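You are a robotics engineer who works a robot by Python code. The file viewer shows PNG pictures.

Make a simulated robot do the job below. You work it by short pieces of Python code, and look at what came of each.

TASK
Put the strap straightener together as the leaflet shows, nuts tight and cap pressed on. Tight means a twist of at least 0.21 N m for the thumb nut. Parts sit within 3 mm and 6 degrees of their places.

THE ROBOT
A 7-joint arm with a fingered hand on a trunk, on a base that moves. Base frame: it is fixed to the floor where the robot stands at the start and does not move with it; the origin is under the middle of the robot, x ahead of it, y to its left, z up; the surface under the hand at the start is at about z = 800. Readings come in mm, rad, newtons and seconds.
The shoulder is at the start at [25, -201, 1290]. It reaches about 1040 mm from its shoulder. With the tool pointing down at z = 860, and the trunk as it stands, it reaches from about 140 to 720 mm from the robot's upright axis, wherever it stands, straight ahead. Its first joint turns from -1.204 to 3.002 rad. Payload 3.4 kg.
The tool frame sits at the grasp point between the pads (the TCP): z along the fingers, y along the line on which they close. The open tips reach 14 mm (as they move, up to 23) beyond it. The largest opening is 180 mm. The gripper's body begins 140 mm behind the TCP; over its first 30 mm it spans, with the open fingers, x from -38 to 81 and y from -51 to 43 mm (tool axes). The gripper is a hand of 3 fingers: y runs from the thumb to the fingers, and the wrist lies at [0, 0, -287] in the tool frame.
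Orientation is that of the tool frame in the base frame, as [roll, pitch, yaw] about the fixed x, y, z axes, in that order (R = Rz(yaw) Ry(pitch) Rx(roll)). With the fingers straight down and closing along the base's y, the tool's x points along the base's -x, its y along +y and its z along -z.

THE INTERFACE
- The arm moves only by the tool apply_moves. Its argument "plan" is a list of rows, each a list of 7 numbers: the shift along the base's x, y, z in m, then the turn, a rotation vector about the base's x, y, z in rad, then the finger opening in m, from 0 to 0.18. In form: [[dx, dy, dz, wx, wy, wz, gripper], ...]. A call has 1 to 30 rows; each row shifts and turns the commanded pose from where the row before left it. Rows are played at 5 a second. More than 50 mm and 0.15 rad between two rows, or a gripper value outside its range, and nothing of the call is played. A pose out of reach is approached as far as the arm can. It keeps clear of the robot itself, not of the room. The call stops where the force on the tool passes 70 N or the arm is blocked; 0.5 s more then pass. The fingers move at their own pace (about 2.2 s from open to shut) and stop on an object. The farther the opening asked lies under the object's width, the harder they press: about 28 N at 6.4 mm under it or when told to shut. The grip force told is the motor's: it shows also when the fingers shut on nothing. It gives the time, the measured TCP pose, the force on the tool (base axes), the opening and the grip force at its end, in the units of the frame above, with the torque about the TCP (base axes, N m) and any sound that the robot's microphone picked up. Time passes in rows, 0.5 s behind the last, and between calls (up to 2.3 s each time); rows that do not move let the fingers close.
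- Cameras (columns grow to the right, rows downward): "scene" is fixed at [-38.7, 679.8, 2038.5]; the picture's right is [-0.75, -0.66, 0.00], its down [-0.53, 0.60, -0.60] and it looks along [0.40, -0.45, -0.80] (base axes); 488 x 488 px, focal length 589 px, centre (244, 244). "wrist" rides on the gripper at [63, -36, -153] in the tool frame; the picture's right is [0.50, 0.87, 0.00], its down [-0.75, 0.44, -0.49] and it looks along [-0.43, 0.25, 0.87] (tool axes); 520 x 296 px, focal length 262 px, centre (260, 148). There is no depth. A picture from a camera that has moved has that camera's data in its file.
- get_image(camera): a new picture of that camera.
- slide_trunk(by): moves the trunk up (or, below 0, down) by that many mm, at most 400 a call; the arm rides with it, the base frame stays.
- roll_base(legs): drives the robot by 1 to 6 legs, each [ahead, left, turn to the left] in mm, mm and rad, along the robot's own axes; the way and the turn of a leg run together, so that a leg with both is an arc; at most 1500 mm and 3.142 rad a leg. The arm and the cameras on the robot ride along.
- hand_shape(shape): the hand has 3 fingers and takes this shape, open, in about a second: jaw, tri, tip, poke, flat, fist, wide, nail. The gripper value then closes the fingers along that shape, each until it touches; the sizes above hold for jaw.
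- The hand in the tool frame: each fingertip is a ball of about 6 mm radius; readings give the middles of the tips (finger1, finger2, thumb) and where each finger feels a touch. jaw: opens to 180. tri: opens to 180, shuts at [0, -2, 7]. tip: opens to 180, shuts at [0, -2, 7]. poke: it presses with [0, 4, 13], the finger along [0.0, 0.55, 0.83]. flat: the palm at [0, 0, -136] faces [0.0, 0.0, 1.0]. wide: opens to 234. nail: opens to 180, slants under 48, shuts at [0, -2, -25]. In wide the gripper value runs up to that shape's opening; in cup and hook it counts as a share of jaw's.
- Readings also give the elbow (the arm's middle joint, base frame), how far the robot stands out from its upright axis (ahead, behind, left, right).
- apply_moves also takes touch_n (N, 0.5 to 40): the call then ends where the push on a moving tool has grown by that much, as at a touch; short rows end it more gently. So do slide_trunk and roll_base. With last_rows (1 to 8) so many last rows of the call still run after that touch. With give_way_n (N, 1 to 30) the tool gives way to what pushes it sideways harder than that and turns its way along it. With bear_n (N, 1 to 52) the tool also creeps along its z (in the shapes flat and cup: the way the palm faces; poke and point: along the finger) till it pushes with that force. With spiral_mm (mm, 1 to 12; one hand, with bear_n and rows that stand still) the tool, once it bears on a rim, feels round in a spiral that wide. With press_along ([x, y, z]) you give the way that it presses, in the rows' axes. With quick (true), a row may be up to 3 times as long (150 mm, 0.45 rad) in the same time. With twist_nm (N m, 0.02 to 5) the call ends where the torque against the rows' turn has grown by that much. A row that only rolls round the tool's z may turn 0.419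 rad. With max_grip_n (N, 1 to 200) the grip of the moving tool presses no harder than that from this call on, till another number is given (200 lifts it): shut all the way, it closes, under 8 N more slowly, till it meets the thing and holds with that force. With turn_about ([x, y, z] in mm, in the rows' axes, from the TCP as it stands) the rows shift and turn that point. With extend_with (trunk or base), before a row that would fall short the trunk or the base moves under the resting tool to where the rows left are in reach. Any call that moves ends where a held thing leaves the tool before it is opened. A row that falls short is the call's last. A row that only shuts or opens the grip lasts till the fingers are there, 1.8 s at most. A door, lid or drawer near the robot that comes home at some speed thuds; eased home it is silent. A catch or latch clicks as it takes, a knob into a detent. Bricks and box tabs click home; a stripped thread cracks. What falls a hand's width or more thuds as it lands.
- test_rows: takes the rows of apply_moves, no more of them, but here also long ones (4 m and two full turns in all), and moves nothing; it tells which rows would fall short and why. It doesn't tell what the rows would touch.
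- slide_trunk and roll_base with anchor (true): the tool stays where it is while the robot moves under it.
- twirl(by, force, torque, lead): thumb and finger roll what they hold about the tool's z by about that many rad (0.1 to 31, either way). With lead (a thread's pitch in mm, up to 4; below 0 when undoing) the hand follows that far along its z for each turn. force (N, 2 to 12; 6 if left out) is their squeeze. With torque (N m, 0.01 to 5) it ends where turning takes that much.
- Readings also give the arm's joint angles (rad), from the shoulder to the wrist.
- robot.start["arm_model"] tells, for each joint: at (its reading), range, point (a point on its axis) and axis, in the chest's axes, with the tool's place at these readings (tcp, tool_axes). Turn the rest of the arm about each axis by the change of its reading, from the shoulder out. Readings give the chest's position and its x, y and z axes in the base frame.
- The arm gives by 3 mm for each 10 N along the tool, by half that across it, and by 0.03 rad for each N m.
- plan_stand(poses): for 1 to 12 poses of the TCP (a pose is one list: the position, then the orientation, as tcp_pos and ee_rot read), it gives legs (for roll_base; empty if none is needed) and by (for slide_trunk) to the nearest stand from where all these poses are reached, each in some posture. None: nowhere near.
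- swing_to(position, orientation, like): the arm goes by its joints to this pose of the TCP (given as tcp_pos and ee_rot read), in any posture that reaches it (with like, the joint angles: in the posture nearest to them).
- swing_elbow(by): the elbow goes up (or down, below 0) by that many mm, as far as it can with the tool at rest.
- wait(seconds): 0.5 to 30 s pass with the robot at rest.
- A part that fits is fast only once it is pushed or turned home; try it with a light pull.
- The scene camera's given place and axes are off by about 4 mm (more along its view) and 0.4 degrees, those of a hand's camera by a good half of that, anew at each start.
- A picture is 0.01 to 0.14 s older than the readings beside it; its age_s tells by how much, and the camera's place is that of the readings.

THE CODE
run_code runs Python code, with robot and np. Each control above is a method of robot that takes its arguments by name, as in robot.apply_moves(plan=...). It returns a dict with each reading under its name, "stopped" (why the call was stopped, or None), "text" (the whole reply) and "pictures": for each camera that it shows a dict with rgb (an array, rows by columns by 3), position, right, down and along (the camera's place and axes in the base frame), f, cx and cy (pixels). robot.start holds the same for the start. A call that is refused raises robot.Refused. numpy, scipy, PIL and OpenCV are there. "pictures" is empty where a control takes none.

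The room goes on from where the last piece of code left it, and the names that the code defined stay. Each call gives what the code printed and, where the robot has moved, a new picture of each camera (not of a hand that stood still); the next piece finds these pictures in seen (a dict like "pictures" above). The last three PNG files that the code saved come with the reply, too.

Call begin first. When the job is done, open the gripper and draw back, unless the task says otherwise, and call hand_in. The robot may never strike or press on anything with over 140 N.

Request:
begin()

```text
The code runs in /workdir/runs/start0.
time: 0.0
tcp_pos: [322.6, -403.7, 1146.9]
ee_rot: [3.14, -0.001, -3.141]
force: [0.1, 0.8, 0.1]
ft_torque: [0.0, 0.04, 0.0]
finger_gap: 180.1
gripper_force: 0.1
shape: jaw
fingertips: [[82.9, 47.0, 7.4], [-82.2, 48.1, 6.7], [-0.1, -96.2, 6.7]]
joint angles: [0.4, 1.904, -0.188, 2.061, -1.203, 1.607, 1.972]
elbow: [8.8, -566.3, 1412.1]
trunk travel left (down, up): [-396.0, 146.0]
robot x, y, heading: [-0.0, 1.8, 0.001]
stands out: [415.0, 257.0, 239.0, 655.0]
chest position: [5.0, -8.5, 1290.8]
chest axes: [[0.9999, 0.0001, -0.0172], [0.0, 1.0, 0.0059], [0.0172, -0.0059, 0.9998]]
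at 0 s; pictures: scene, wrist
```

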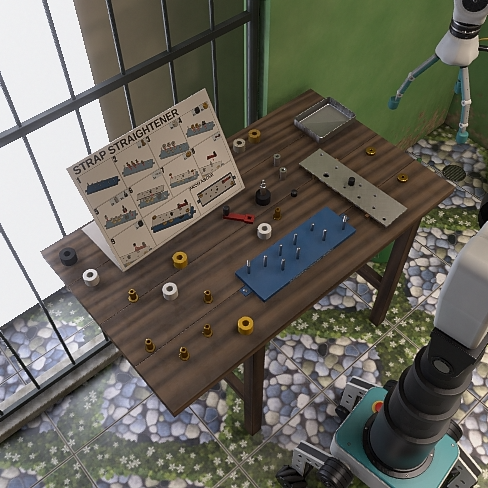

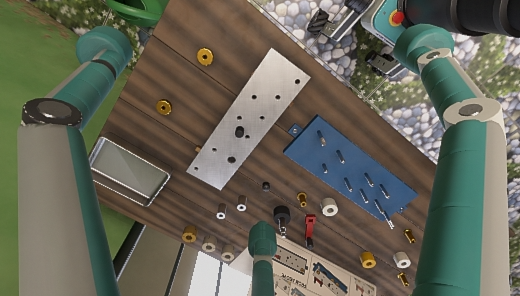

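```python
from PIL import Image
import json
print(robot.start.keys())
for k,v in robot.start.items():
    if k not in('pictures','text'): print(k,v)
P=robot.start['pictures']
for c in P:
    print(c,{k:v for k,v in P[c].items() if k!='rgb'})
im=Image.fromarray(P['scene']['rgb'])
im.crop((60,80,260,280)).resize((1200,1200),Image.LANCZOS).save('a.png')
im.crop((30,80,470,420)).resize((1320,1020),Image.LANCZOS).save('b.png')
Image.fromarray(P['wrist']['rgb']).resize((1560,888),Image.LANCZOS).save('c.png')
```

```text
dict_keys(['stopped', 'text', 'time', 'tcp_pos', 'ee_rot', 'force', 'ft_torque', 'finger_gap', 'gripper_force', 'shape', 'fingertips', 'joint angles', 'elbow', 'trunk travel left (down, up)', 'robot x, y, heading', 'stands out', 'chest position', 'chest axes', 'pictures', 'arm_model'])
stopped None
time 0.0
tcp_pos [322.6, -403.7, 1146.9]
ee_rot [3.14, -0.001, -3.141]
force [0.1, 0.8, 0.1]
ft_torque [0.0, 0.04, 0.0]
finger_gap 180.1
gripper_force 0.1
shape jaw
fingertips [[82.9, 47.0, 7.4], [-82.2, 48.1, 6.7], [-0.1, -96.2, 6.7]]
joint angles [0.4, 1.904, -0.188, 2.061, -1.203, 1.607, 1.972]
elbow [8.8, -566.3, 1412.1]
trunk travel left (down, up) [-396.0, 146.0]
robot x, y, heading [-0.0, 1.8, 0.001]
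stands out [415.0, 257.0, 239.0, 655.0]
chest position [5.0, -8.5, 1290.8]
chest axes [[0.9999, 0.0001, -0.0172], [0.0, 1.0, 0.0059], [0.0172, -0.0059, 0.9998]]
arm_model {'at': [0.39916, 1.90433, -0.18937, 2.06193, -1.20323, 1.60762, 1.9724], 'range': [[-1.15192, 2.96706], [-0.40143, 2.56563], [-2.56563, 2.56563], [0.03491, 2.51327], [-2.86234, 2.86234], [-2.00713, 2.00713], [-3.00197, 3.00197]], 'point': [[18.4, -118.5, 1.3], [18.4, -193.4, 1.7], [3.7, -302.2, 37.2], [0.5, -558.2, 126.9], [116.1, -541.3, 144.5], [312.1, -385.7, 155.2], [313.1, -386.3, 100.2]], 'axis': [[-0.0001, -1.0, 0.0059], [-0.9209, -0.0022, -0.3898], [-0.1277, -0.9431, 0.3071], [-0.1884, 0.3271, 0.926], [0.9189, 0.3914, 0.0487], [-0.3911, 0.9202, -0.0165], [0.0174, -0.0106, -0.9998]], 'slides': [False, False, False, False, False, False, False], 'tcp': [317.1, -388.8, -132.0], 'tool_axes': [[-0.9998, -0.0004, -0.0174], [-0.0002, 0.9999, -0.0106], [0.0174, -0.0106, -0.9998]]}
scene {'position': array([ -38.7,  679.8, 2038.5]), 'right': array([-0.7535, -0.6575,  0.    ]), 'down': array([-0.5253,  0.602 , -0.6014]), 'along': array([ 0.3954, -0.4531, -0.799 ]), 'f': 589.4, 'cx': 244.0, 'cy': 244.0, 'age_s': 0.016}
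wrist {'position': array([ 258.7, -439.1, 1300.7]), 'right': array([-0.5011,  0.8654,  0.0013]), 'down': array([0.7535, 0.4356, 0.4924]), 'along': array([ 0.4255,  0.2478, -0.8704]), 'f': 262.4, 'cx': 260.0, 'cy': 148.0, 'age_s': 0.023}
at 0 s; pictures: a.png, b.png, c.png
```

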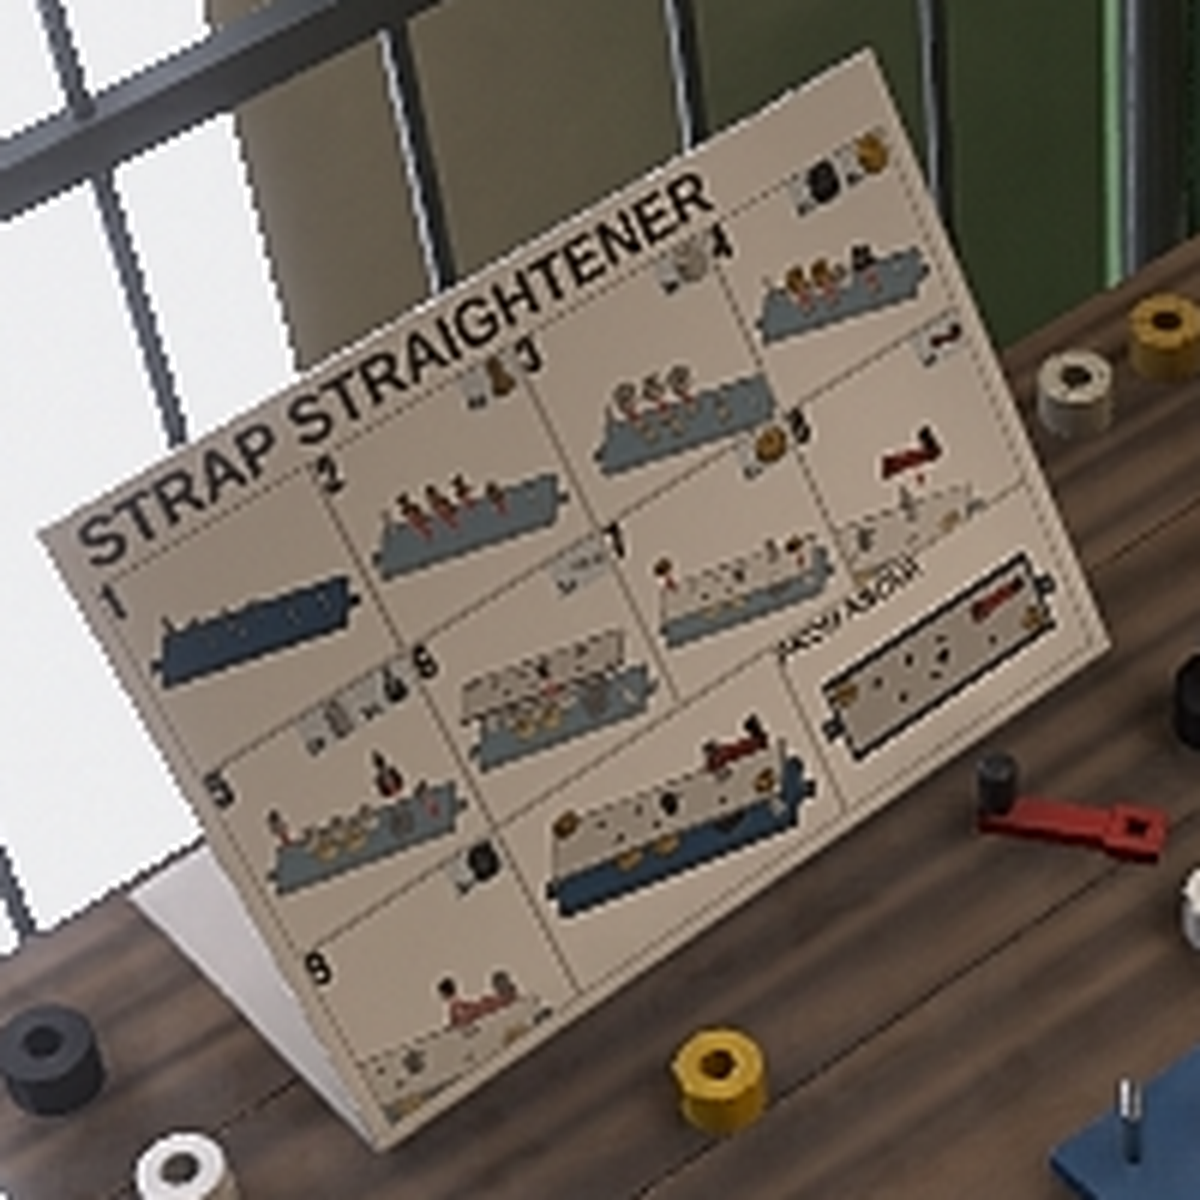

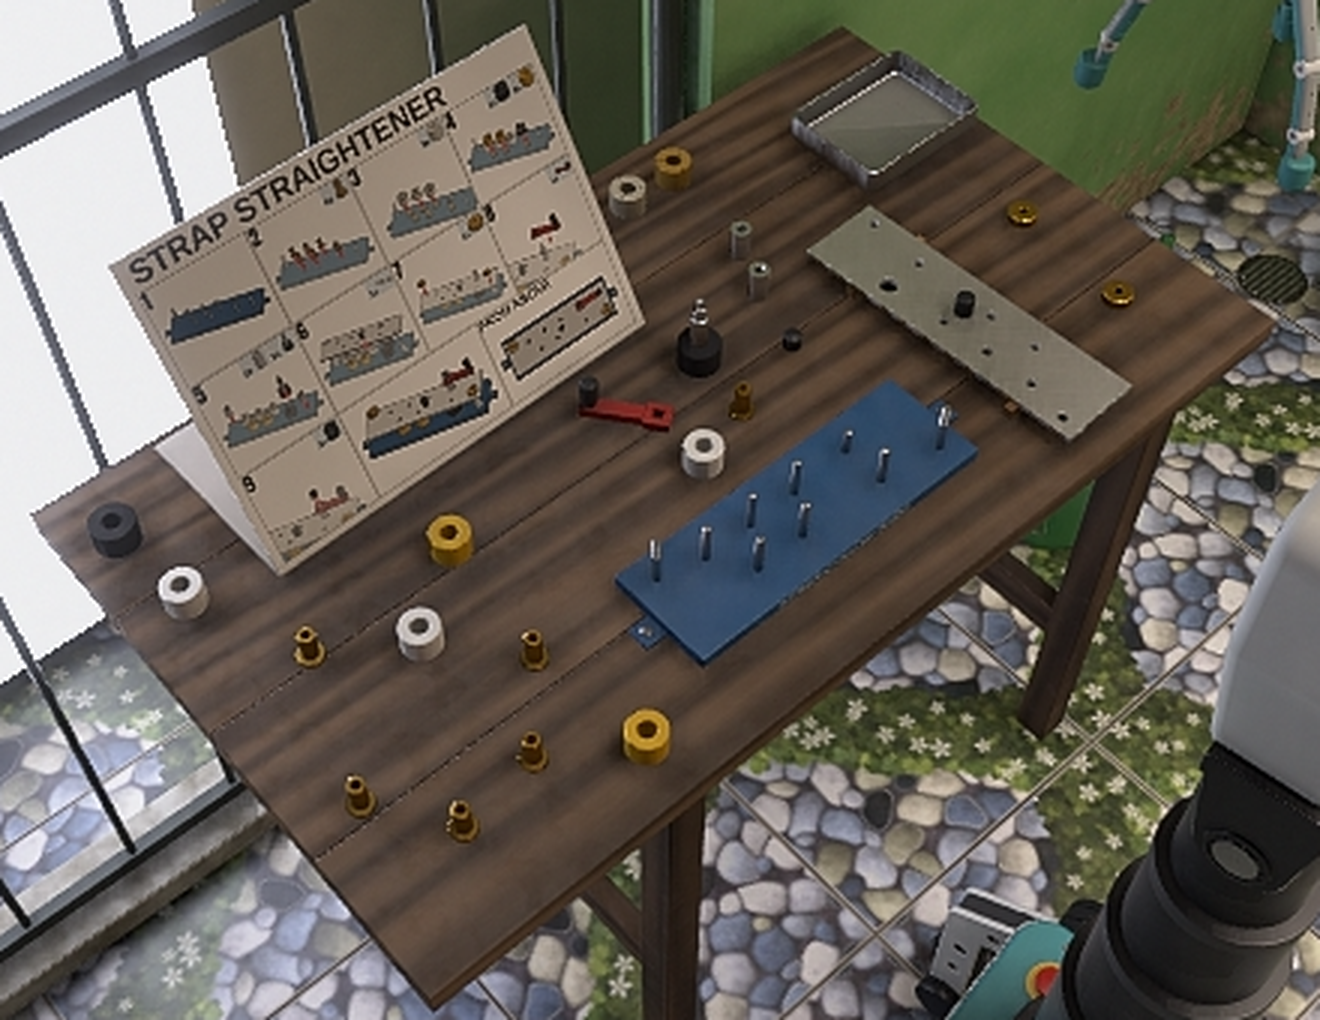

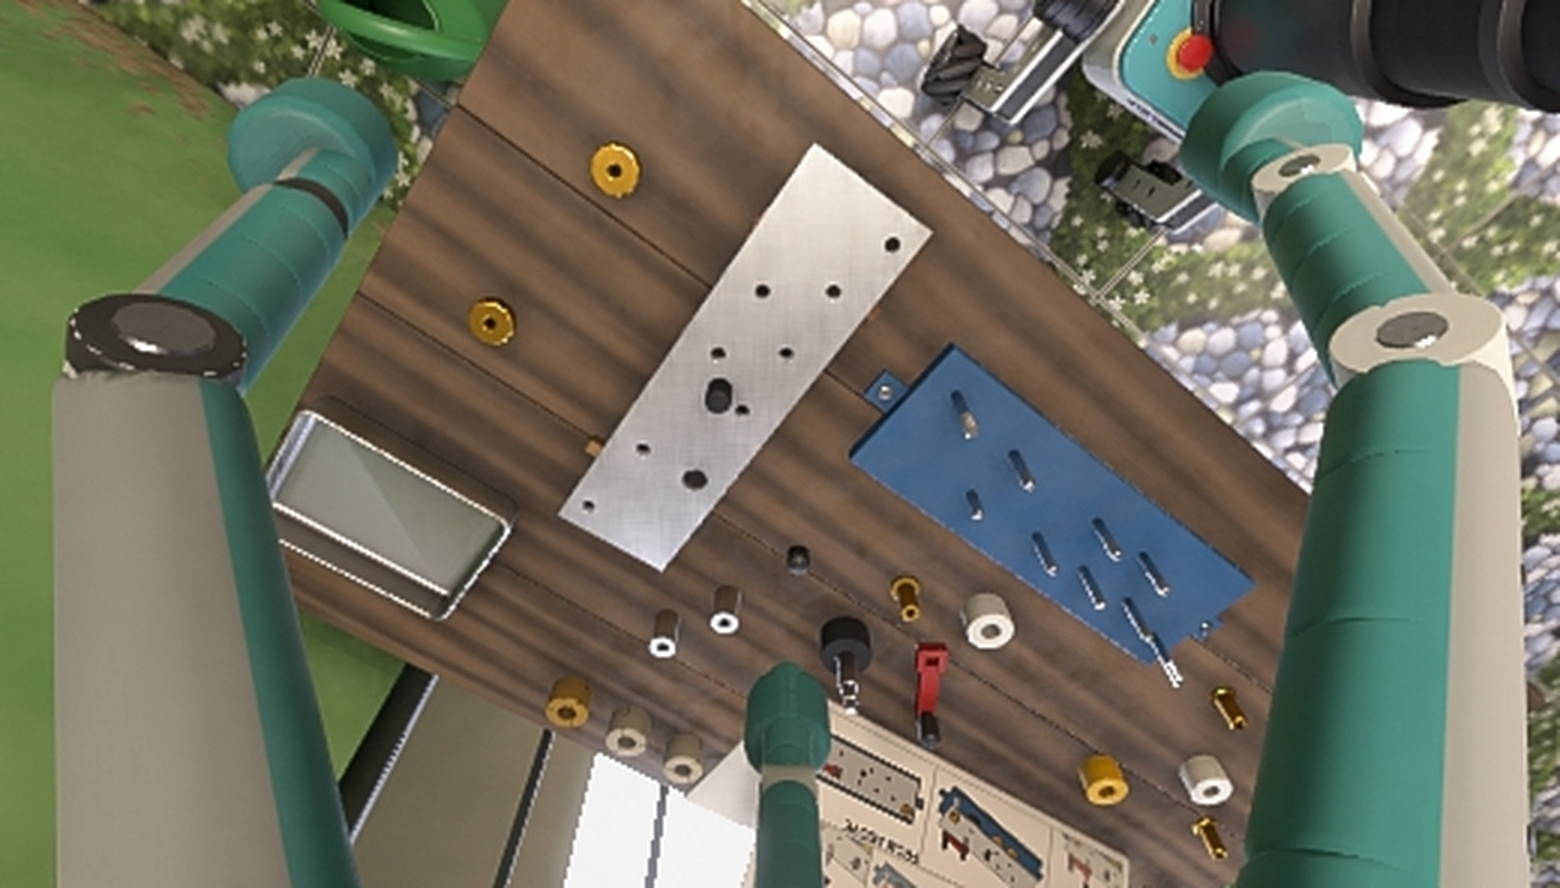

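```python
from scipy.spatial.transform import Rotation as Rot
import cv2, time
np.set_printoptions(precision=2,suppress=True,linewidth=160)
def ray(c,u,v):
    d=np.array(c['along'])+np.array(c['right'])*(u-c['cx'])/c['f']+np.array(c['down'])*(v-c['cy'])/c['f']
    return np.array(c['position'],float),d/np.linalg.norm(d)
def onz(c,u,v,z):
    o,d=ray(c,u,v); return o+d*(z-o[2])/d[2]
def proj(c,p):
    q=np.asarray(p,float)-c['position']; z=q@c['along']
    return np.stack([c['cx']+c['f']*(q@c['right'])/z,c['cy']+c['f']*(q@c['down'])/z],-1)
def tri(obs):
    A=np.zeros((3,3));b=np.zeros(3)
    for c,u,v in obs:
        o,d=ray(c,u,v);M=np.eye(3)-np.outer(d,d);A+=M;b+=M@o
    p=np.linalg.solve(A,b)
    return p,[float(np.linalg.norm(proj(c,p)-[u,v])) for c,u,v in obs]
S0=P['scene'];W0=P['wrist']
def sb(x,y): return (30+x/3,80+y/3)
for n,(x,y) in dict(tabNL=(435,1003),tabFL=(33,514),tabFR=(840,30),tabNR=(1273,322),leafL=(280,573),leafR=(645,325),blue1=(617,580),blue2=(703,655),blue3=(977,450),blue4=(890,380)).items():
    print(n,onz(S0,*sb(x,y),800))
print(tri([(S0,*sb(1118,292)),(W0,615/3,170/3)]))
print(tri([(S0,*sb(1022,213)),(W0,491/3,322/3)]))
print(tri([(S0,*sb(890,380)),(W0,851/3,457/3)]))
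print(tri([(S0,*sb(1131,385)),(W0,815/3,144/3)]))
print(tri([(S0,*sb(645,325)),(W0,835/3,702/3)]))
for n,(x,y) in dict(TL=(110,265),TR=(527,25)).items():
    o,d=ray(S0,*sb(x,y)); print(n,[o+d*(z-o[2])/d[2] for z in (1000,1050,1100)])
```

```text
tabNL [383.73 422.43 800.  ]
tabFL [957.01 343.25 800.  ]
tabFR [ 826.26 -640.04  800.  ]
tabNR [ 257.08 -566.11  800.  ]
leafL [748.86 243.89 800.  ]
leafR [ 701.75 -173.02  800.  ]
blue1 [528.92  61.48 800.  ]
blue2 [426.56  70.6  800.  ]
blue3 [ 379.73 -254.49  800.  ]
blue4 [ 487.02 -269.86  800.  ]
(array([ 379.94, -477.94,  826.51]), [0.2822673135406336, 0.49412126935776324])
(array([ 506.27, -508.12,  825.12]), [0.0821633226961215, 0.07442704866376267])
(array([ 477.71, -253.7 ,  820.9 ]), [0.16537054875782511, 0.17230532630590867])
(array([ 309.55, -385.58,  828.25]), [0.3700380868184931, 0.6276959673472574])
(array([ 676.27, -145.03,  839.06]), [0.7074077646527039, 0.7493779578608344])
TL [array([ 953.4 ,  201.32, 1000.  ]), array([ 905.63,  224.35, 1050.  ]), array([ 857.87,  247.39, 1100.  ])]
TR [array([ 907.3 , -243.79, 1000.  ]), array([ 861.75, -199.33, 1050.  ]), array([ 816.21, -154.86, 1100.  ])]
at 0 s; pictures: none, as the robot has not moved
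```

```python
from scipy.optimize import least_squares
ZT=820
BL=onz(S0,*sb(280,573),ZT);BR=onz(S0,*sb(645,325),ZT)
e=(BR-BL)/np.linalg.norm(BR-BL)
def top(uv,B):
    o,d=ray(S0,*uv); t=((B-o)@e)/(d@e); return o+d*t
print(BL,BR,np.linalg.norm(BR-BL))
TL=top(sb(110,265),BL);TR=top(sb(527,25),BR)
print(TL,TR,np.linalg.norm(TL-BL),np.linalg.norm(TR-BR))
last=robot.start
def Rof(r): return Rot.from_euler('xyz',r['ee_rot']).as_matrix()
R0=Rof(last)
CAMP=R0.T@(W0['position']-np.array(last['tcp_pos']))
CAMR=R0.T@np.stack([W0['right'],W0['down'],W0['along']],1)
print(CAMP,CAMR)
def rows_to(p0,Ra,p1,Rb,g,step=45,rstep=0.13):
    dp=np.array(p1,float)-p0; w=Rot.from_matrix(Rb@Ra.T).as_rotvec()
    n=max(1,int(np.ceil(np.linalg.norm(dp)/step)),int(np.ceil(np.linalg.norm(w)/rstep)))
    return [list(dp/n/1000)+list(w/n)+[g/1000]]*n
def cam_pose(cpos,along,down):
    a=np.array(along,float);a/=np.linalg.norm(a);d=np.array(down,float);d-=a*(a@d);d/=np.linalg.norm(d);r=np.cross(d,a)
    Rt=np.stack([r,d,a],1)@CAMR.T
    U,_,Vt=np.linalg.svd(Rt);Rt=U@Vt
    return np.array(cpos)-Rt@CAMP,Rt
up=((TL-BL)+(TR-BR))/2; H=np.linalg.norm(up); up/=H
nrm=np.cross(e,up); print(nrm,up,e)
ctr=(BL+BR+TL+TR)/4
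p,Rt=cam_pose(ctr+nrm*330,-nrm,up)
print(p,Rt)
print(robot.test_rows(plan=rows_to(np.array(last['tcp_pos']),R0,p,Rt,180))['text'])
```

```text
[736.14 250.93 820.  ] [ 689.8  -159.25  820.  ] 412.79182839915865
[ 885.52  234.06 1071.06] [ 837.83 -175.97 1076.26] 292.62523183816694 296.41649191733666
[  64.07  -35.12 -153.79] [[ 0.5  -0.75 -0.43]
 [ 0.87  0.44  0.25]
 [ 0.   -0.49  0.87]]
[-0.86  0.1   0.51] [ 0.5  -0.06  0.86] [-0.11 -0.99  0.  ]
[ 643.92   52.04 1017.75] [[-0.69  0.53  0.5 ]
 [ 0.58  0.81 -0.06]
 [-0.43  0.25 -0.87]]
every row is in reach
fingertips at the last pose, as now bent (base frame): [[615.0, 143.0, 990.0], [729.0, 46.0, 1062.0], [596.0, -22.0, 990.0]]
at 0 s; pictures: scene, wrist
```

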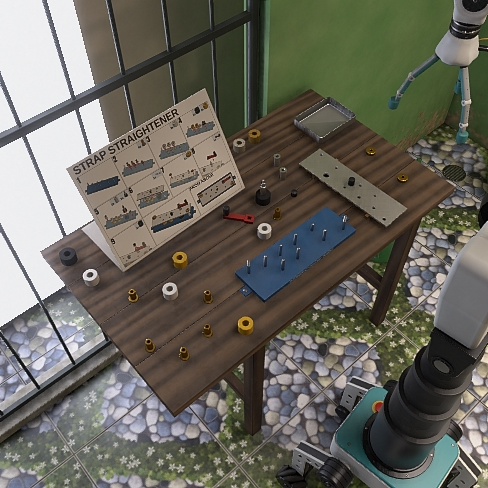

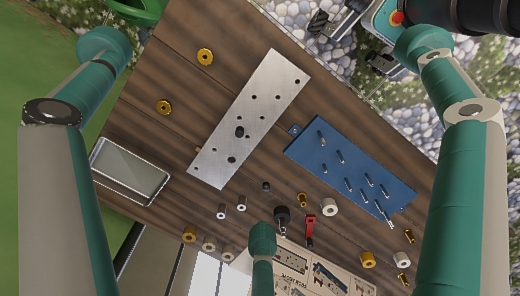

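```python
G=180
def upd(r):
    global last
    last=r; return r
def pos(): return np.array(last['tcp_pos'],float)
def rot(): return Rof(last)
def show(r=None,extra=()):
    r=r or last
    print('t',r['time'],'stop',r['stopped'],'tcp',r['tcp_pos'],'rot',r['ee_rot'],'F',r['force'],'T',r['ft_torque'],'gap',r['finger_gap'],'gf',r['gripper_force'],*[(k,r.get(k)) for k in extra])
def goto(p,R=None,g=None,step=45,rstep=0.13,**kw):
    global G
    if g is not None: G=g
    R=rot() if R is None else R
    rows=rows_to(pos(),rot(),p,R,G,step,rstep)
    for i in range(0,len(rows),30):
        r=upd(robot.apply_moves(plan=rows[i:i+30],**kw))
        if r['stopped']: print('STOPPED',r['stopped']);break
    return r
def pic(cam='wrist'):
    return robot.get_image(camera=cam)['pictures'][cam]
def save(c,name,s=3,flip=False,box=None):
    im=Image.fromarray(c['rgb'])
    if box: im=im.crop(box)
    im=im.resize((int(im.width*s),int(im.height*s)),Image.BICUBIC)
    if flip: im=im.rotate(180)
    im.save(name)
r=goto(p+[0,0,40],Rt); print(r['text'])
c=pic(); L0=c; save(c,'a.png',3,True)
```

```text
time: 6.3
tcp_pos: [643.8, 56.6, 1058.7]
ee_rot: [2.862, 0.449, 2.442]
force: [-0.2, -0.5, 0.3]
ft_torque: [0.0, -0.02, 0.01]
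finger_gap: 180.1
gripper_force: 0.1
shape: jaw
fingertips: [[82.9, 47.0, 7.4], [-82.2, 48.1, 6.7], [-0.1, -96.2, 6.7]]
joint angles: [1.108, 0.093, -0.775, 1.59, -2.707, 1.967, 3.014]
elbow: [376.8, -212.9, 1133.9]
joints allow a turn about the tool's z of: [0.0, -6.283]
trunk travel left (down, up): [-396.0, 146.0]
robot x, y, heading: [-0.0, 1.9, 0.001]
stands out: [740.0, 256.0, 239.0, 291.0]
chest position: [9.6, -2.5, 1289.7]
chest axes: [[0.9998, 0.0, -0.0195], [0.0, 1.0, 0.002], [0.0195, -0.002, 0.9998]]
at 6 s; pictures: scene, wrist, a.png
```

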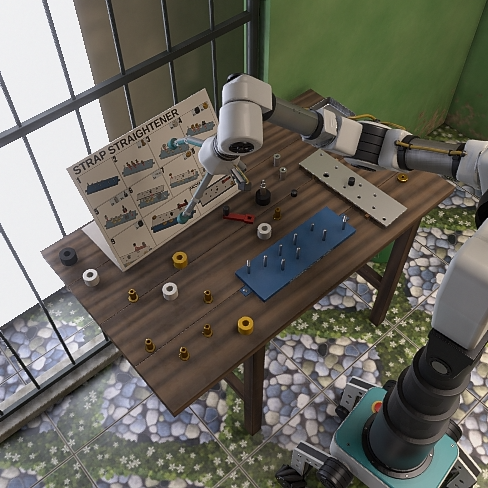

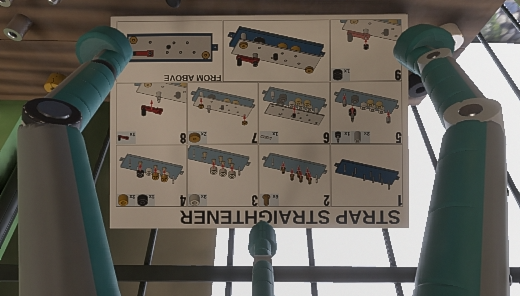

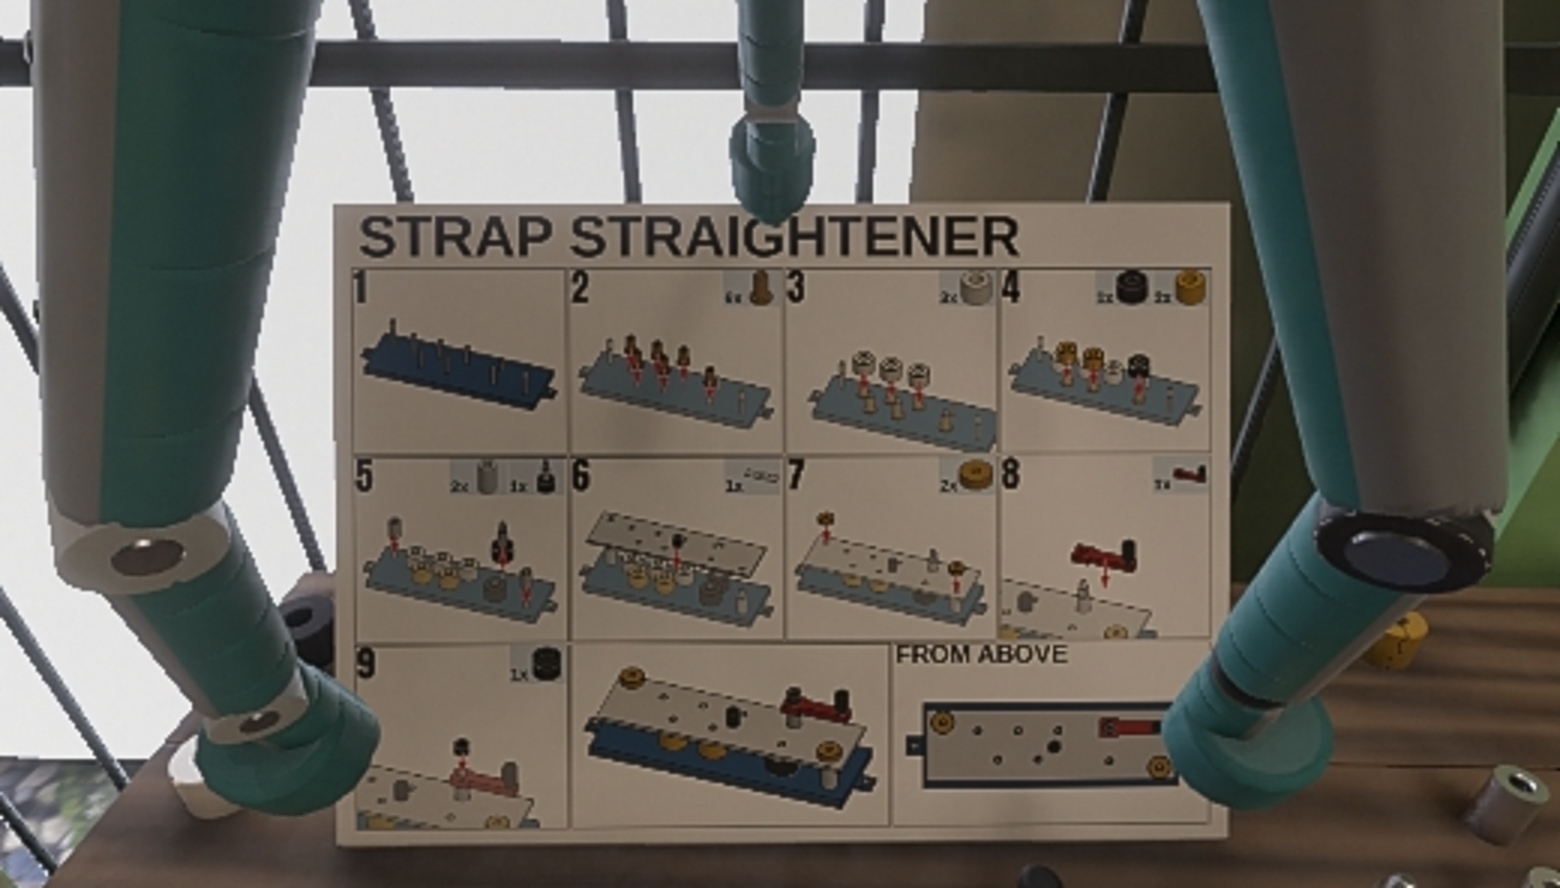

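```python
def fl(x,y,s=3): return (520-x/s,296-y/s)
cs={}
for n,a,b in [('TL',(110,265),(333,204)),('TR',(527,25),(1231,203)),('BL',(280,573),(336,845)),('BR',(645,325),(1229,837))]:
    cs[n],e_=tri([(S0,*sb(*a)),(L0,*fl(*b))]);print(n,cs[n],e_)
e=cs['BR']-cs['BL']+cs['TR']-cs['TL'];e/=np.linalg.norm(e)
up=cs['TL']-cs['BL']+cs['TR']-cs['BR'];up/=np.linalg.norm(up)
nrm=np.cross(e,up);nrm/=np.linalg.norm(nrm);ctr=sum(cs.values())/4
print(nrm,ctr)
def tips(p=None,R=None):
    p=pos() if p is None else p;R=rot() if R is None else R
    return p+np.array(last['fingertips'])@R.T
print((tips()-ctr)@nrm,(L0['position']-ctr)@nrm)
for a,b in [(-90,60),(90,60),(90,-30),(-90,-30)]:
    p,Rt=cam_pose(ctr+nrm*265+e*a+up*b,-nrm,up)
    print(a,b,p,(tips(p,Rt)-ctr)@nrm,tips(p,Rt)[:,2]);print(robot.test_rows(plan=rows_to(pos(),rot(),p,Rt,180))['text'])
```

```text
TL [ 887.48  233.52 1067.91] [0.46823256845220607, 0.7275709564386443]
TR [ 846.89 -179.34 1067.7 ] [1.6262240963978907, 3.446431922829564]
BL [740.15 249.11 815.55] [0.3880964199838961, 0.8290070294829777]
BR [ 904.04 -402.09  461.93] [0.9320238423646408, 1.2679842322122197]
[-0.98 -0.16  0.14] [844.64 -24.7  853.27]
[222.14 136.19 266.84] 359.876912237768
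-90 60 [746.99  54.59 941.55] [112.53  42.44 112.98] [ 882.5  1010.96  918.04]
every row is in reach
fingertips at the last pose, as now bent (base frame): [[709.0, 120.0, 883.0], [806.0, 81.0, 1012.0], [740.0, -39.0, 918.0]]
90 60 [ 766.66 -115.2   885.1 ] [112.53  42.44 112.98] [826.04 954.51 861.59]
every row is in reach
fingertips at the last pose, as now bent (base frame): [[729.0, -49.0, 827.0], [827.0, -89.0, 955.0], [760.0, -209.0, 861.0]]
90 -30 [ 757.51 -136.21  798.06] [112.53  42.44 112.98] [739.01 867.47 774.55]
every row is in reach
fingertips at the last pose, as now bent (base frame): [[720.0, -70.0, 739.0], [817.0, -110.0, 868.0], [750.0, -230.0, 774.0]]
-90 -30 [737.84  33.57 854.52] [112.53  42.44 112.98] [795.46 923.93 831.01]
would fall short: row 6 (row 6: joint 5, 7 at its end (1 is at the shoulder); short by 29.0 mm and 0.087 rad; another posture of the arm reaches the last pose; with extend_with the robot looks for a place from which the rows are in reach)
fingertips at the last pose, as now bent (base frame): [[700.0, 100.0, 796.0], [798.0, 60.0, 925.0], [731.0, -60.0, 831.0]]
at 6 s; pictures: scene, wrist
```

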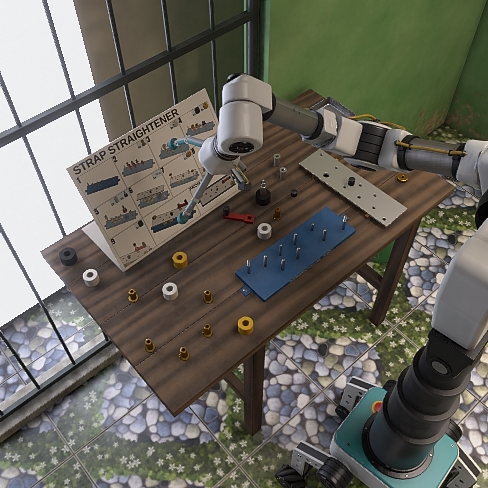

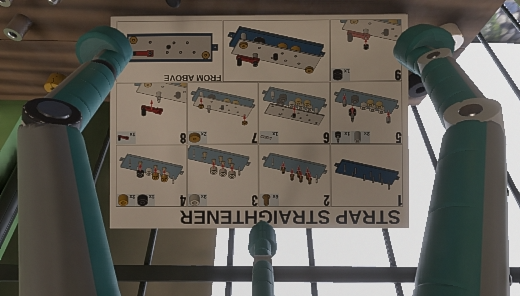

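```python
e=cs['TR']-cs['TL'];e/=np.linalg.norm(e)
up=cs['TL']-cs['BL'];up-=e*(up@e);up/=np.linalg.norm(up)
nrm=np.cross(e,up);ctr=(cs['TR']+cs['BL'])/2
print(nrm,ctr,e,up)
print((tips()-ctr)@nrm,(L0['position']-ctr)@nrm)
for a,b in [(-90,50),(90,50),(110,-30),(-70,-30)]:
    p,Rt=cam_pose(ctr+nrm*265+e*a+up*b,-nrm,up)
    print(a,b,p,(tips(p,Rt)-ctr)@nrm,tips(p,Rt)[:,2]);print(robot.test_rows(plan=rows_to(pos(),rot(),p,Rt,180))['text'])
```

```text
[-0.86  0.08  0.51] [793.52  34.89 941.62] [-0.1 -1.  -0. ] [ 0.5  -0.05  0.86]
[205.89 136.77 208.58] 359.8967768638097
-90 50 [ 739.55  128.98 1022.49] [112.53  42.44 112.98] [ 991.99 1064.43  992.51]
every row is in reach
fingertips at the last pose, as now bent (base frame): [[709.0, 215.0, 993.0], [825.0, 119.0, 1064.0], [693.0, 49.0, 992.0]]
90 50 [ 721.94  -50.15 1022.4 ] [112.53  42.44 112.98] [ 991.9  1064.33  992.42]
every row is in reach
fingertips at the last pose, as now bent (base frame): [[692.0, 36.0, 992.0], [807.0, -60.0, 1064.0], [675.0, -130.0, 992.0]]
110 -30 [679.67 -66.06 953.4 ] [112.53  42.44 112.98] [922.9  995.34 923.42]
every row is in reach
fingertips at the last pose, as now bent (base frame): [[650.0, 20.0, 924.0], [765.0, -76.0, 996.0], [633.0, -146.0, 923.0]]
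-70 -30 [697.29 113.08 953.49] [112.53  42.44 112.98] [922.99 995.43 923.51]
every row is in reach
fingertips at the last pose, as now bent (base frame): [[667.0, 199.0, 924.0], [783.0, 103.0, 995.0], [650.0, 33.0, 923.0]]
at 6 s; pictures: scene, wrist
```

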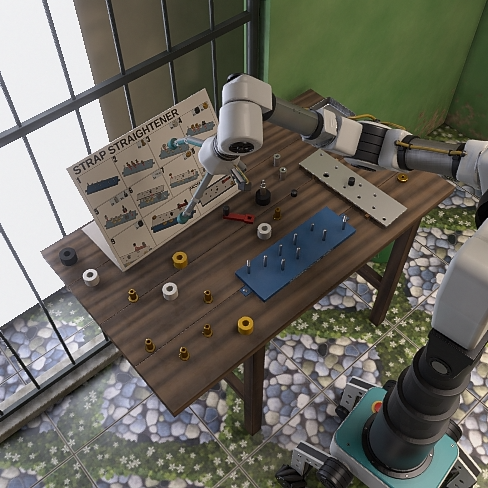

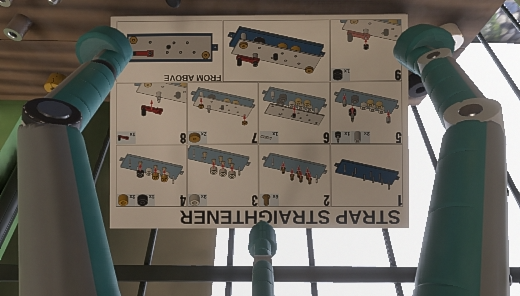

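```python
LP=[]
for i,(a,b) in enumerate([(-85,50),(85,50),(100,-20)]):
    p,Rt=cam_pose(ctr+nrm*262+e*a+up*b,-nrm,up)
    r=goto(p,Rt);show(extra=['joint angles','elbow'])
    c=pic();LP.append(c)
    im=Image.fromarray(c['rgb']).crop((100,0,420,240)).resize((1600,1200),Image.LANCZOS).rotate(180)
    im=Image.fromarray(np.clip(np.array(im)*1.45,0,255).astype('uint8'));im.save('abc'[i]+'.png')
```

```text
t 7.6 stop None tcp [740.7, 122.0, 1020.5] rot [2.863, 0.444, 2.452] F [-0.1, 0.1, 0.4] T [-0.02, 0.01, 0.01] gap 180.1 gf 0.0 ('joint angles', [1.248, -0.08, -0.864, 1.042, -2.704, 1.628, 2.95]) ('elbow', [392.0, -145.7, 1180.1])
t 9.8 stop None tcp [726.2, -43.8, 1021.7] rot [2.854, 0.452, 2.452] F [-0.1, 0.7, -0.4] T [0.02, -0.03, 0.01] gap 180.1 gf 0.2 ('joint angles', [1.134, 0.307, -0.81, 1.436, -2.566, 1.691, 2.878]) ('elbow', [370.2, -295.7, 1144.4])
t 11.5 stop None tcp [688.9, -57.3, 960.9] rot [2.86, 0.442, 2.456] F [0.3, -0.1, -0.7] T [-0.03, -0.03, -0.02] gap 180.1 gf 0.1 ('joint angles', [1.011, 0.379, -0.836, 1.567, -2.583, 1.663, 2.937]) ('elbow', [345.5, -321.6, 1107.4])
at 12 s; pictures: scene, wrist, a.png, b.png, c.png
```

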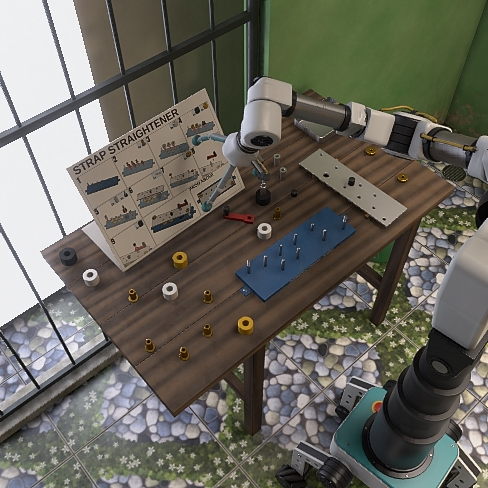

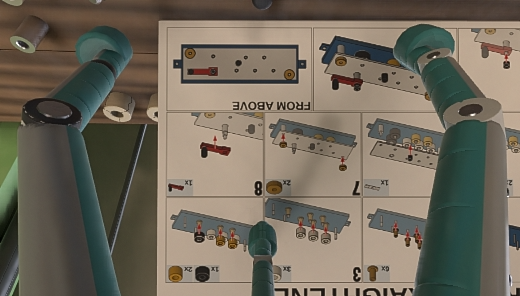

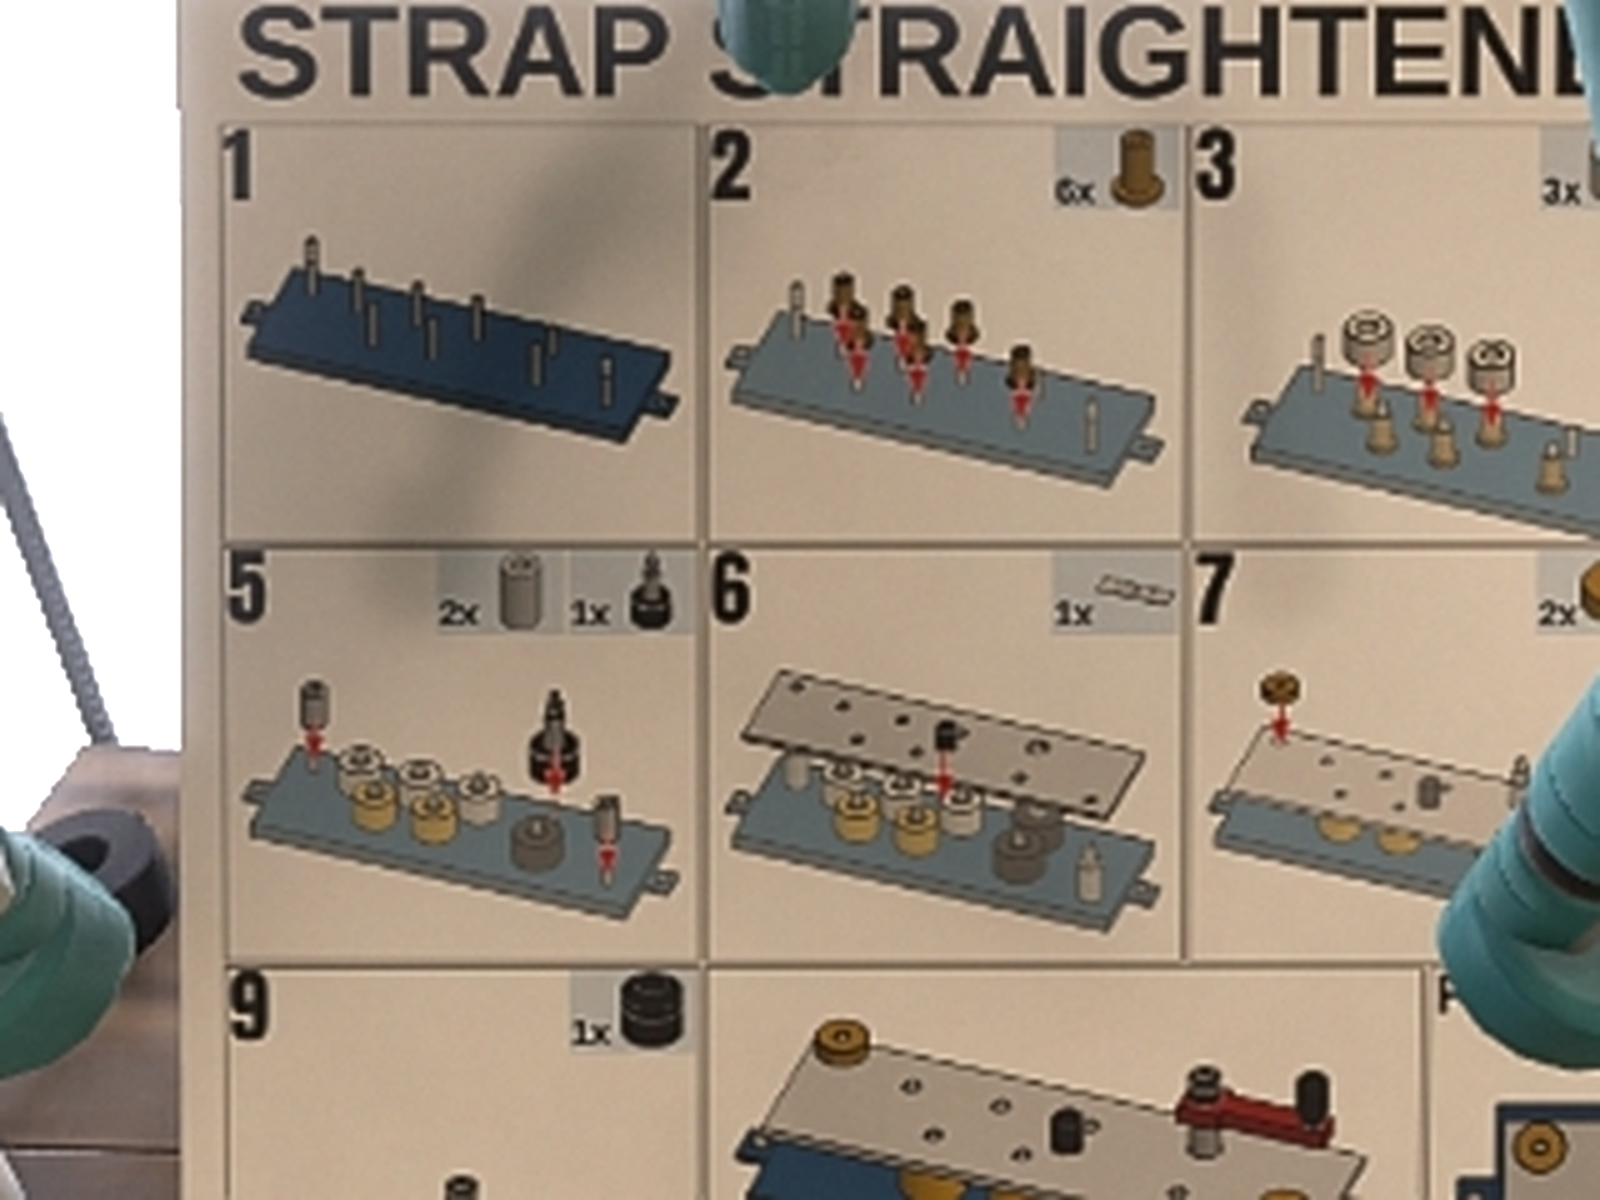

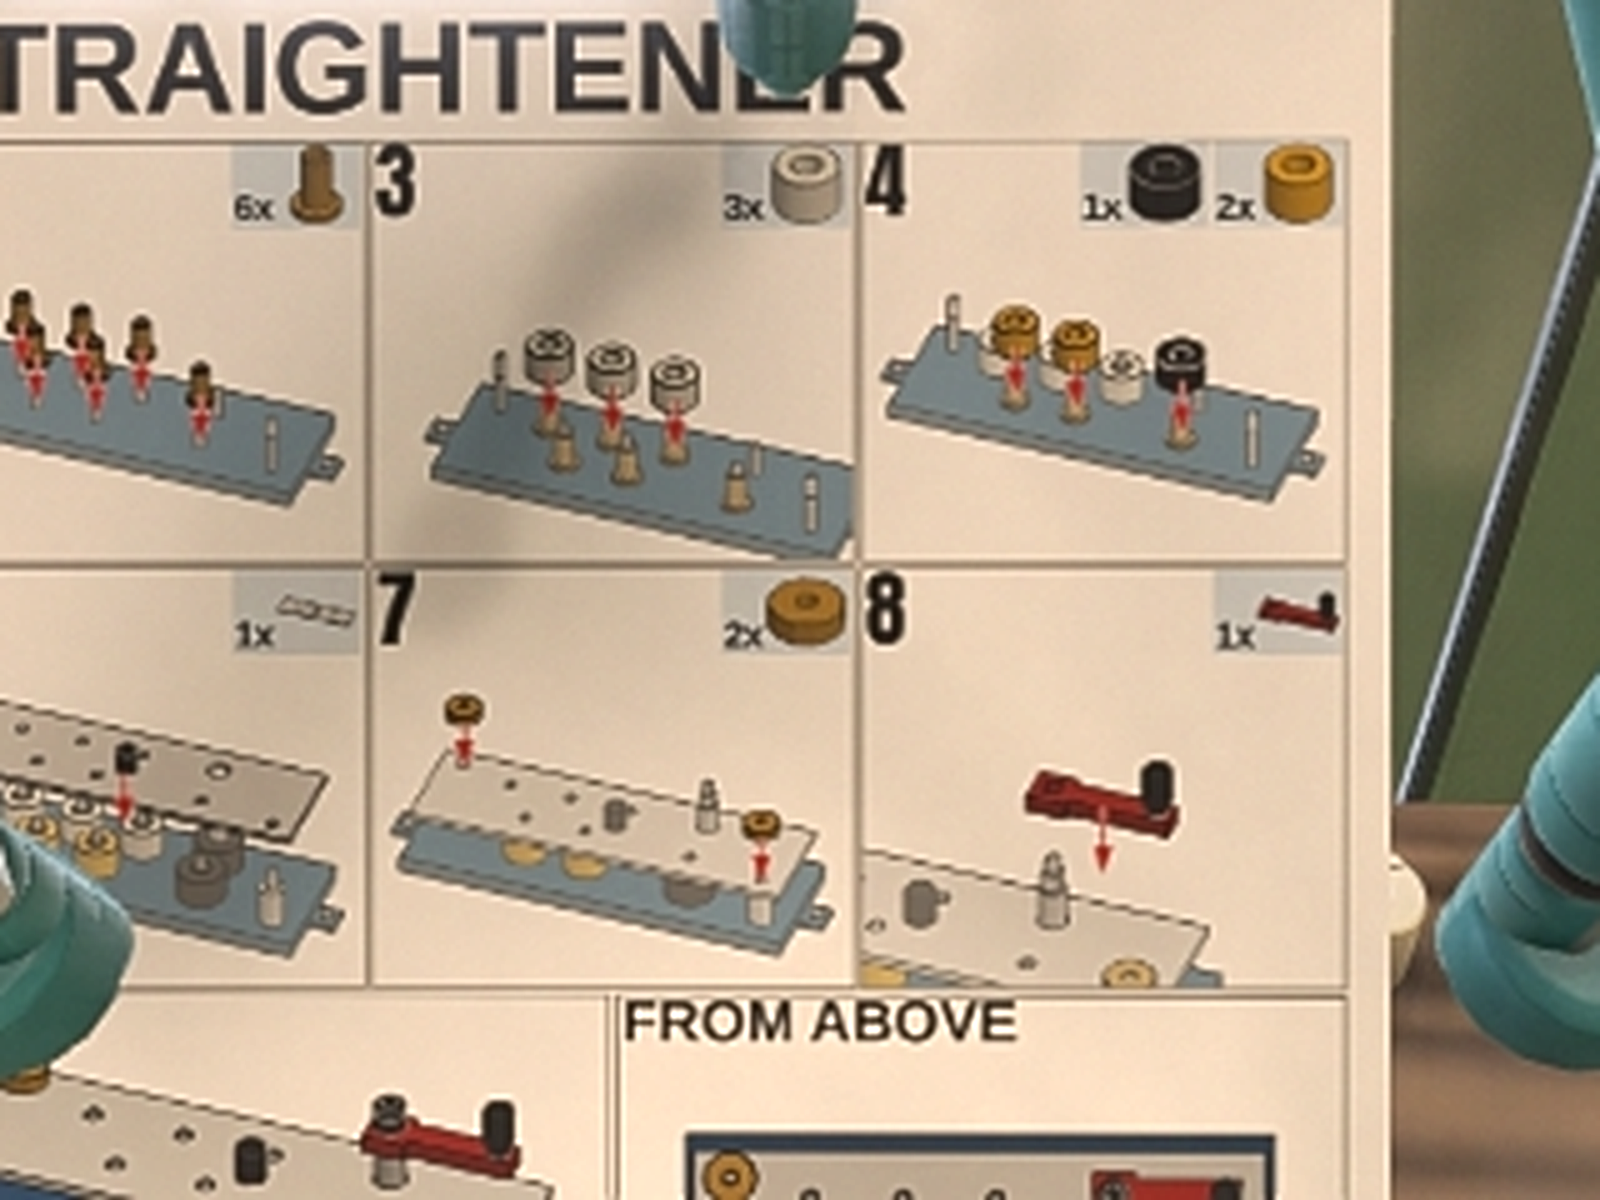

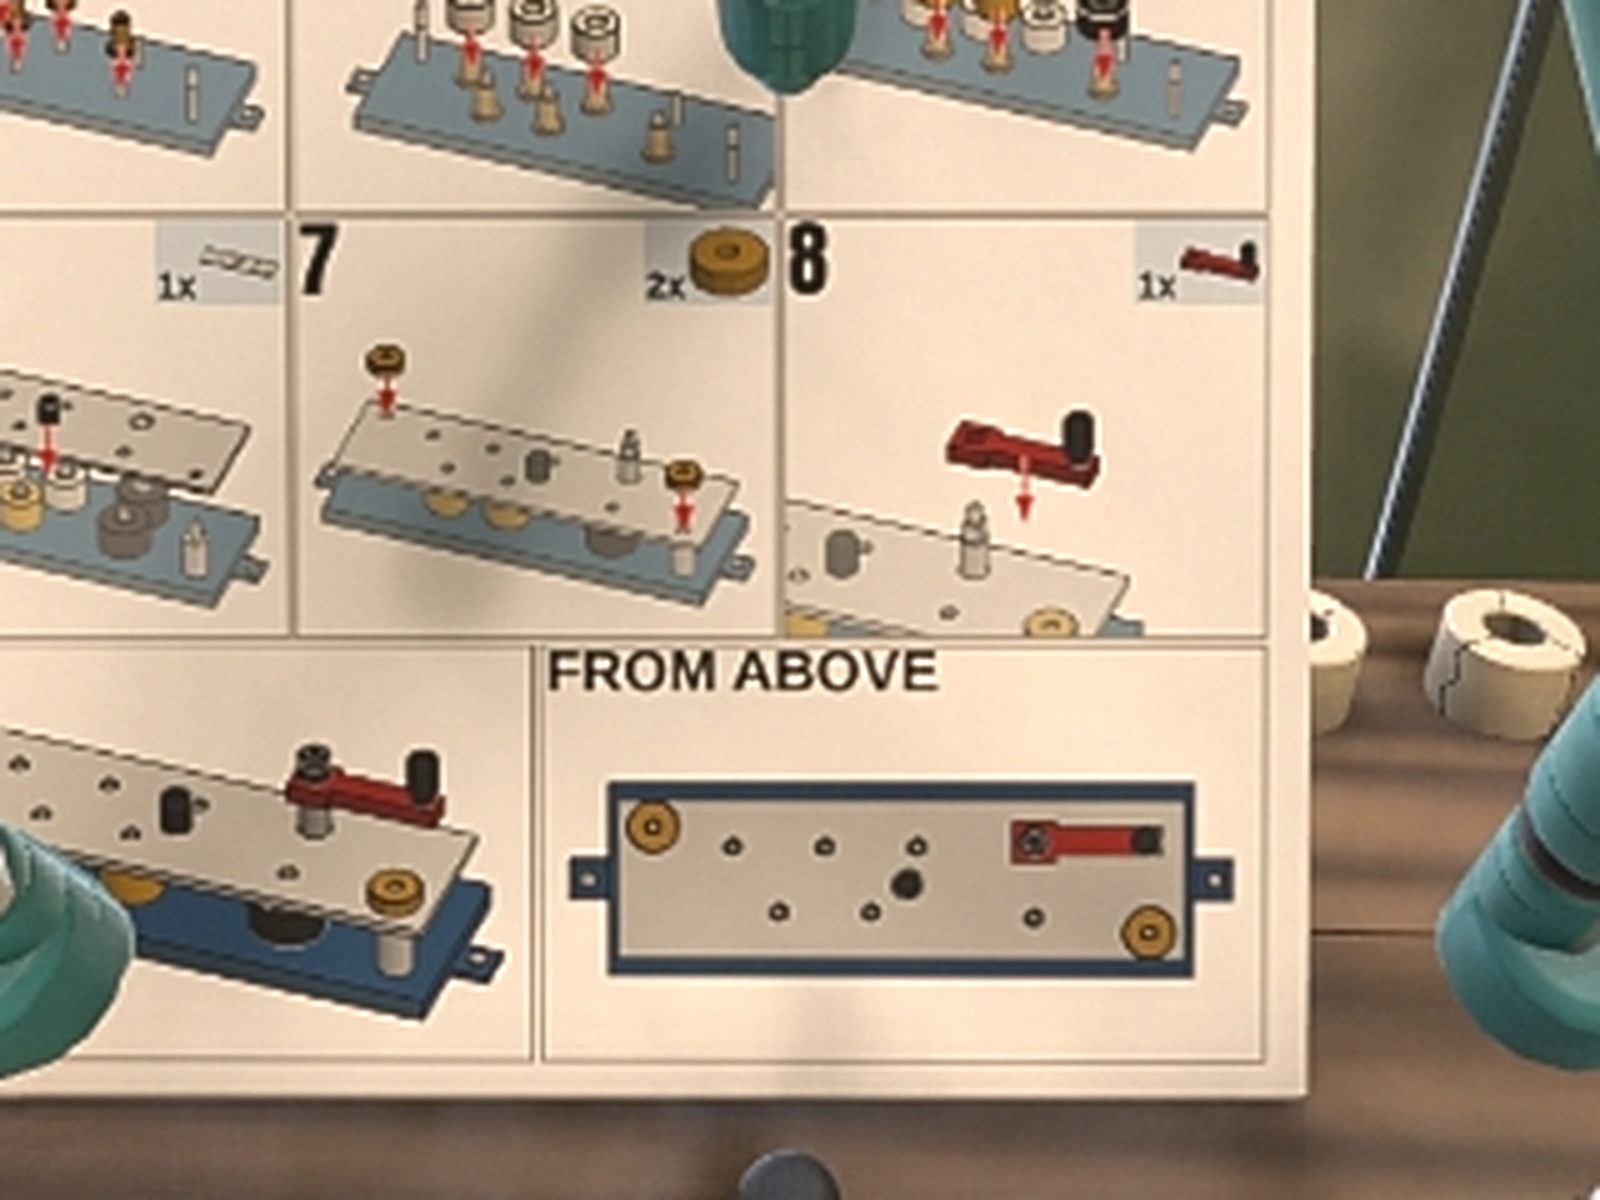

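```python
def Rdown(psi):
    # psi: turn about base z from the start orientation
    return Rot.from_euler('z',psi).as_matrix()@np.diag([-1.,1,-1])
r=goto([600,-80,1060]); 
r=goto([470,-100,1030],Rdown(0.5)); show(extra=['joint angles','elbow'])
r=upd(robot.hand_shape(shape='tip'));print(r['text'])
ims=[]
for g in (60,30,10):
    G=g;r=upd(robot.apply_moves(plan=[[0,0,0,0,0,0,g/1000]]*2));show(extra=['fingertips'])
    c=pic();ims.append(c['rgb'])
    if g==30: s30=pic('scene')
Image.fromarray(np.vstack(ims)).resize((1040,1776),Image.BICUBIC).save('a.png')
save(s30,'b.png',5,box=(200,80,400,280))
```

```text
t 15.5 stop None tcp [470.4, -98.7, 1031.6] rot [3.139, 0.002, -2.637] F [0.7, 0.0, 0.2] T [-0.01, -0.02, 0.03] gap 180.1 gf 0.0 ('joint angles', [1.426, 0.686, -1.272, 1.817, -1.649, 1.789, 2.168]) ('elbow', [339.0, -423.1, 1244.8])
time: 16.4
tcp_pos: [470.4, -99.7, 1031.4]
ee_rot: [3.139, 0.0, -2.637]
force: [0.7, -1.2, -0.9]
ft_torque: [0.0, -0.02, 0.0]
finger_gap: 180.1
gripper_force: 0.0
shape: tip
fingertips: [[82.9, 47.0, 7.4], [-82.2, 48.1, 6.7], [-0.1, -96.2, 6.7]]
joint angles: [1.426, 0.686, -1.272, 1.815, -1.649, 1.791, 2.166]
elbow: [339.0, -423.1, 1244.8]
trunk travel left (down, up): [-396.0, 146.0]
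robot x, y, heading: [-0.0, 1.8, 0.001]
stands out: [580.0, 256.0, 239.0, 504.0]
chest position: [9.4, -5.4, 1287.2]
chest axes: [[0.9998, 0.0001, -0.0197], [0.0, 1.0, 0.0038], [0.0197, -0.0038, 0.9998]]
t 18.6 stop None tcp [470.4, -99.7, 1031.4] rot [3.139, 0.0, -2.637] F [0.6, 0.1, -0.2] T [-0.03, 0.03, -0.01] gap 59.0 gf 0.0 ('fingertips', [[32.7, 17.8, 7.7], [-31.5, 17.4, 9.4], [-0.5, -35.7, 8.0]])
t 19.9 stop None tcp [470.4, -99.7, 1031.4] rot [3.139, 0.0, -2.637] F [0.3, 0.0, 0.3] T [0.02, -0.02, 0.0] gap 28.6 gf 0.0 ('fingertips', [[18.9, 10.2, 8.0], [-17.9, 10.1, 8.1], [0.0, -22.1, 6.0]])
t 20.9 stop None tcp [470.4, -99.7, 1031.4] rot [3.139, 0.0, -2.637] F [0.4, 0.0, -0.1] T [-0.01, 0.0, 0.04] gap 8.6 gf 0.1 ('fingertips', [[8.5, 5.5, 6.9], [-9.3, 4.7, 6.6], [-0.5, -10.8, 6.9]])
at 21 s; pictures: scene, wrist, a.png, b.png
```

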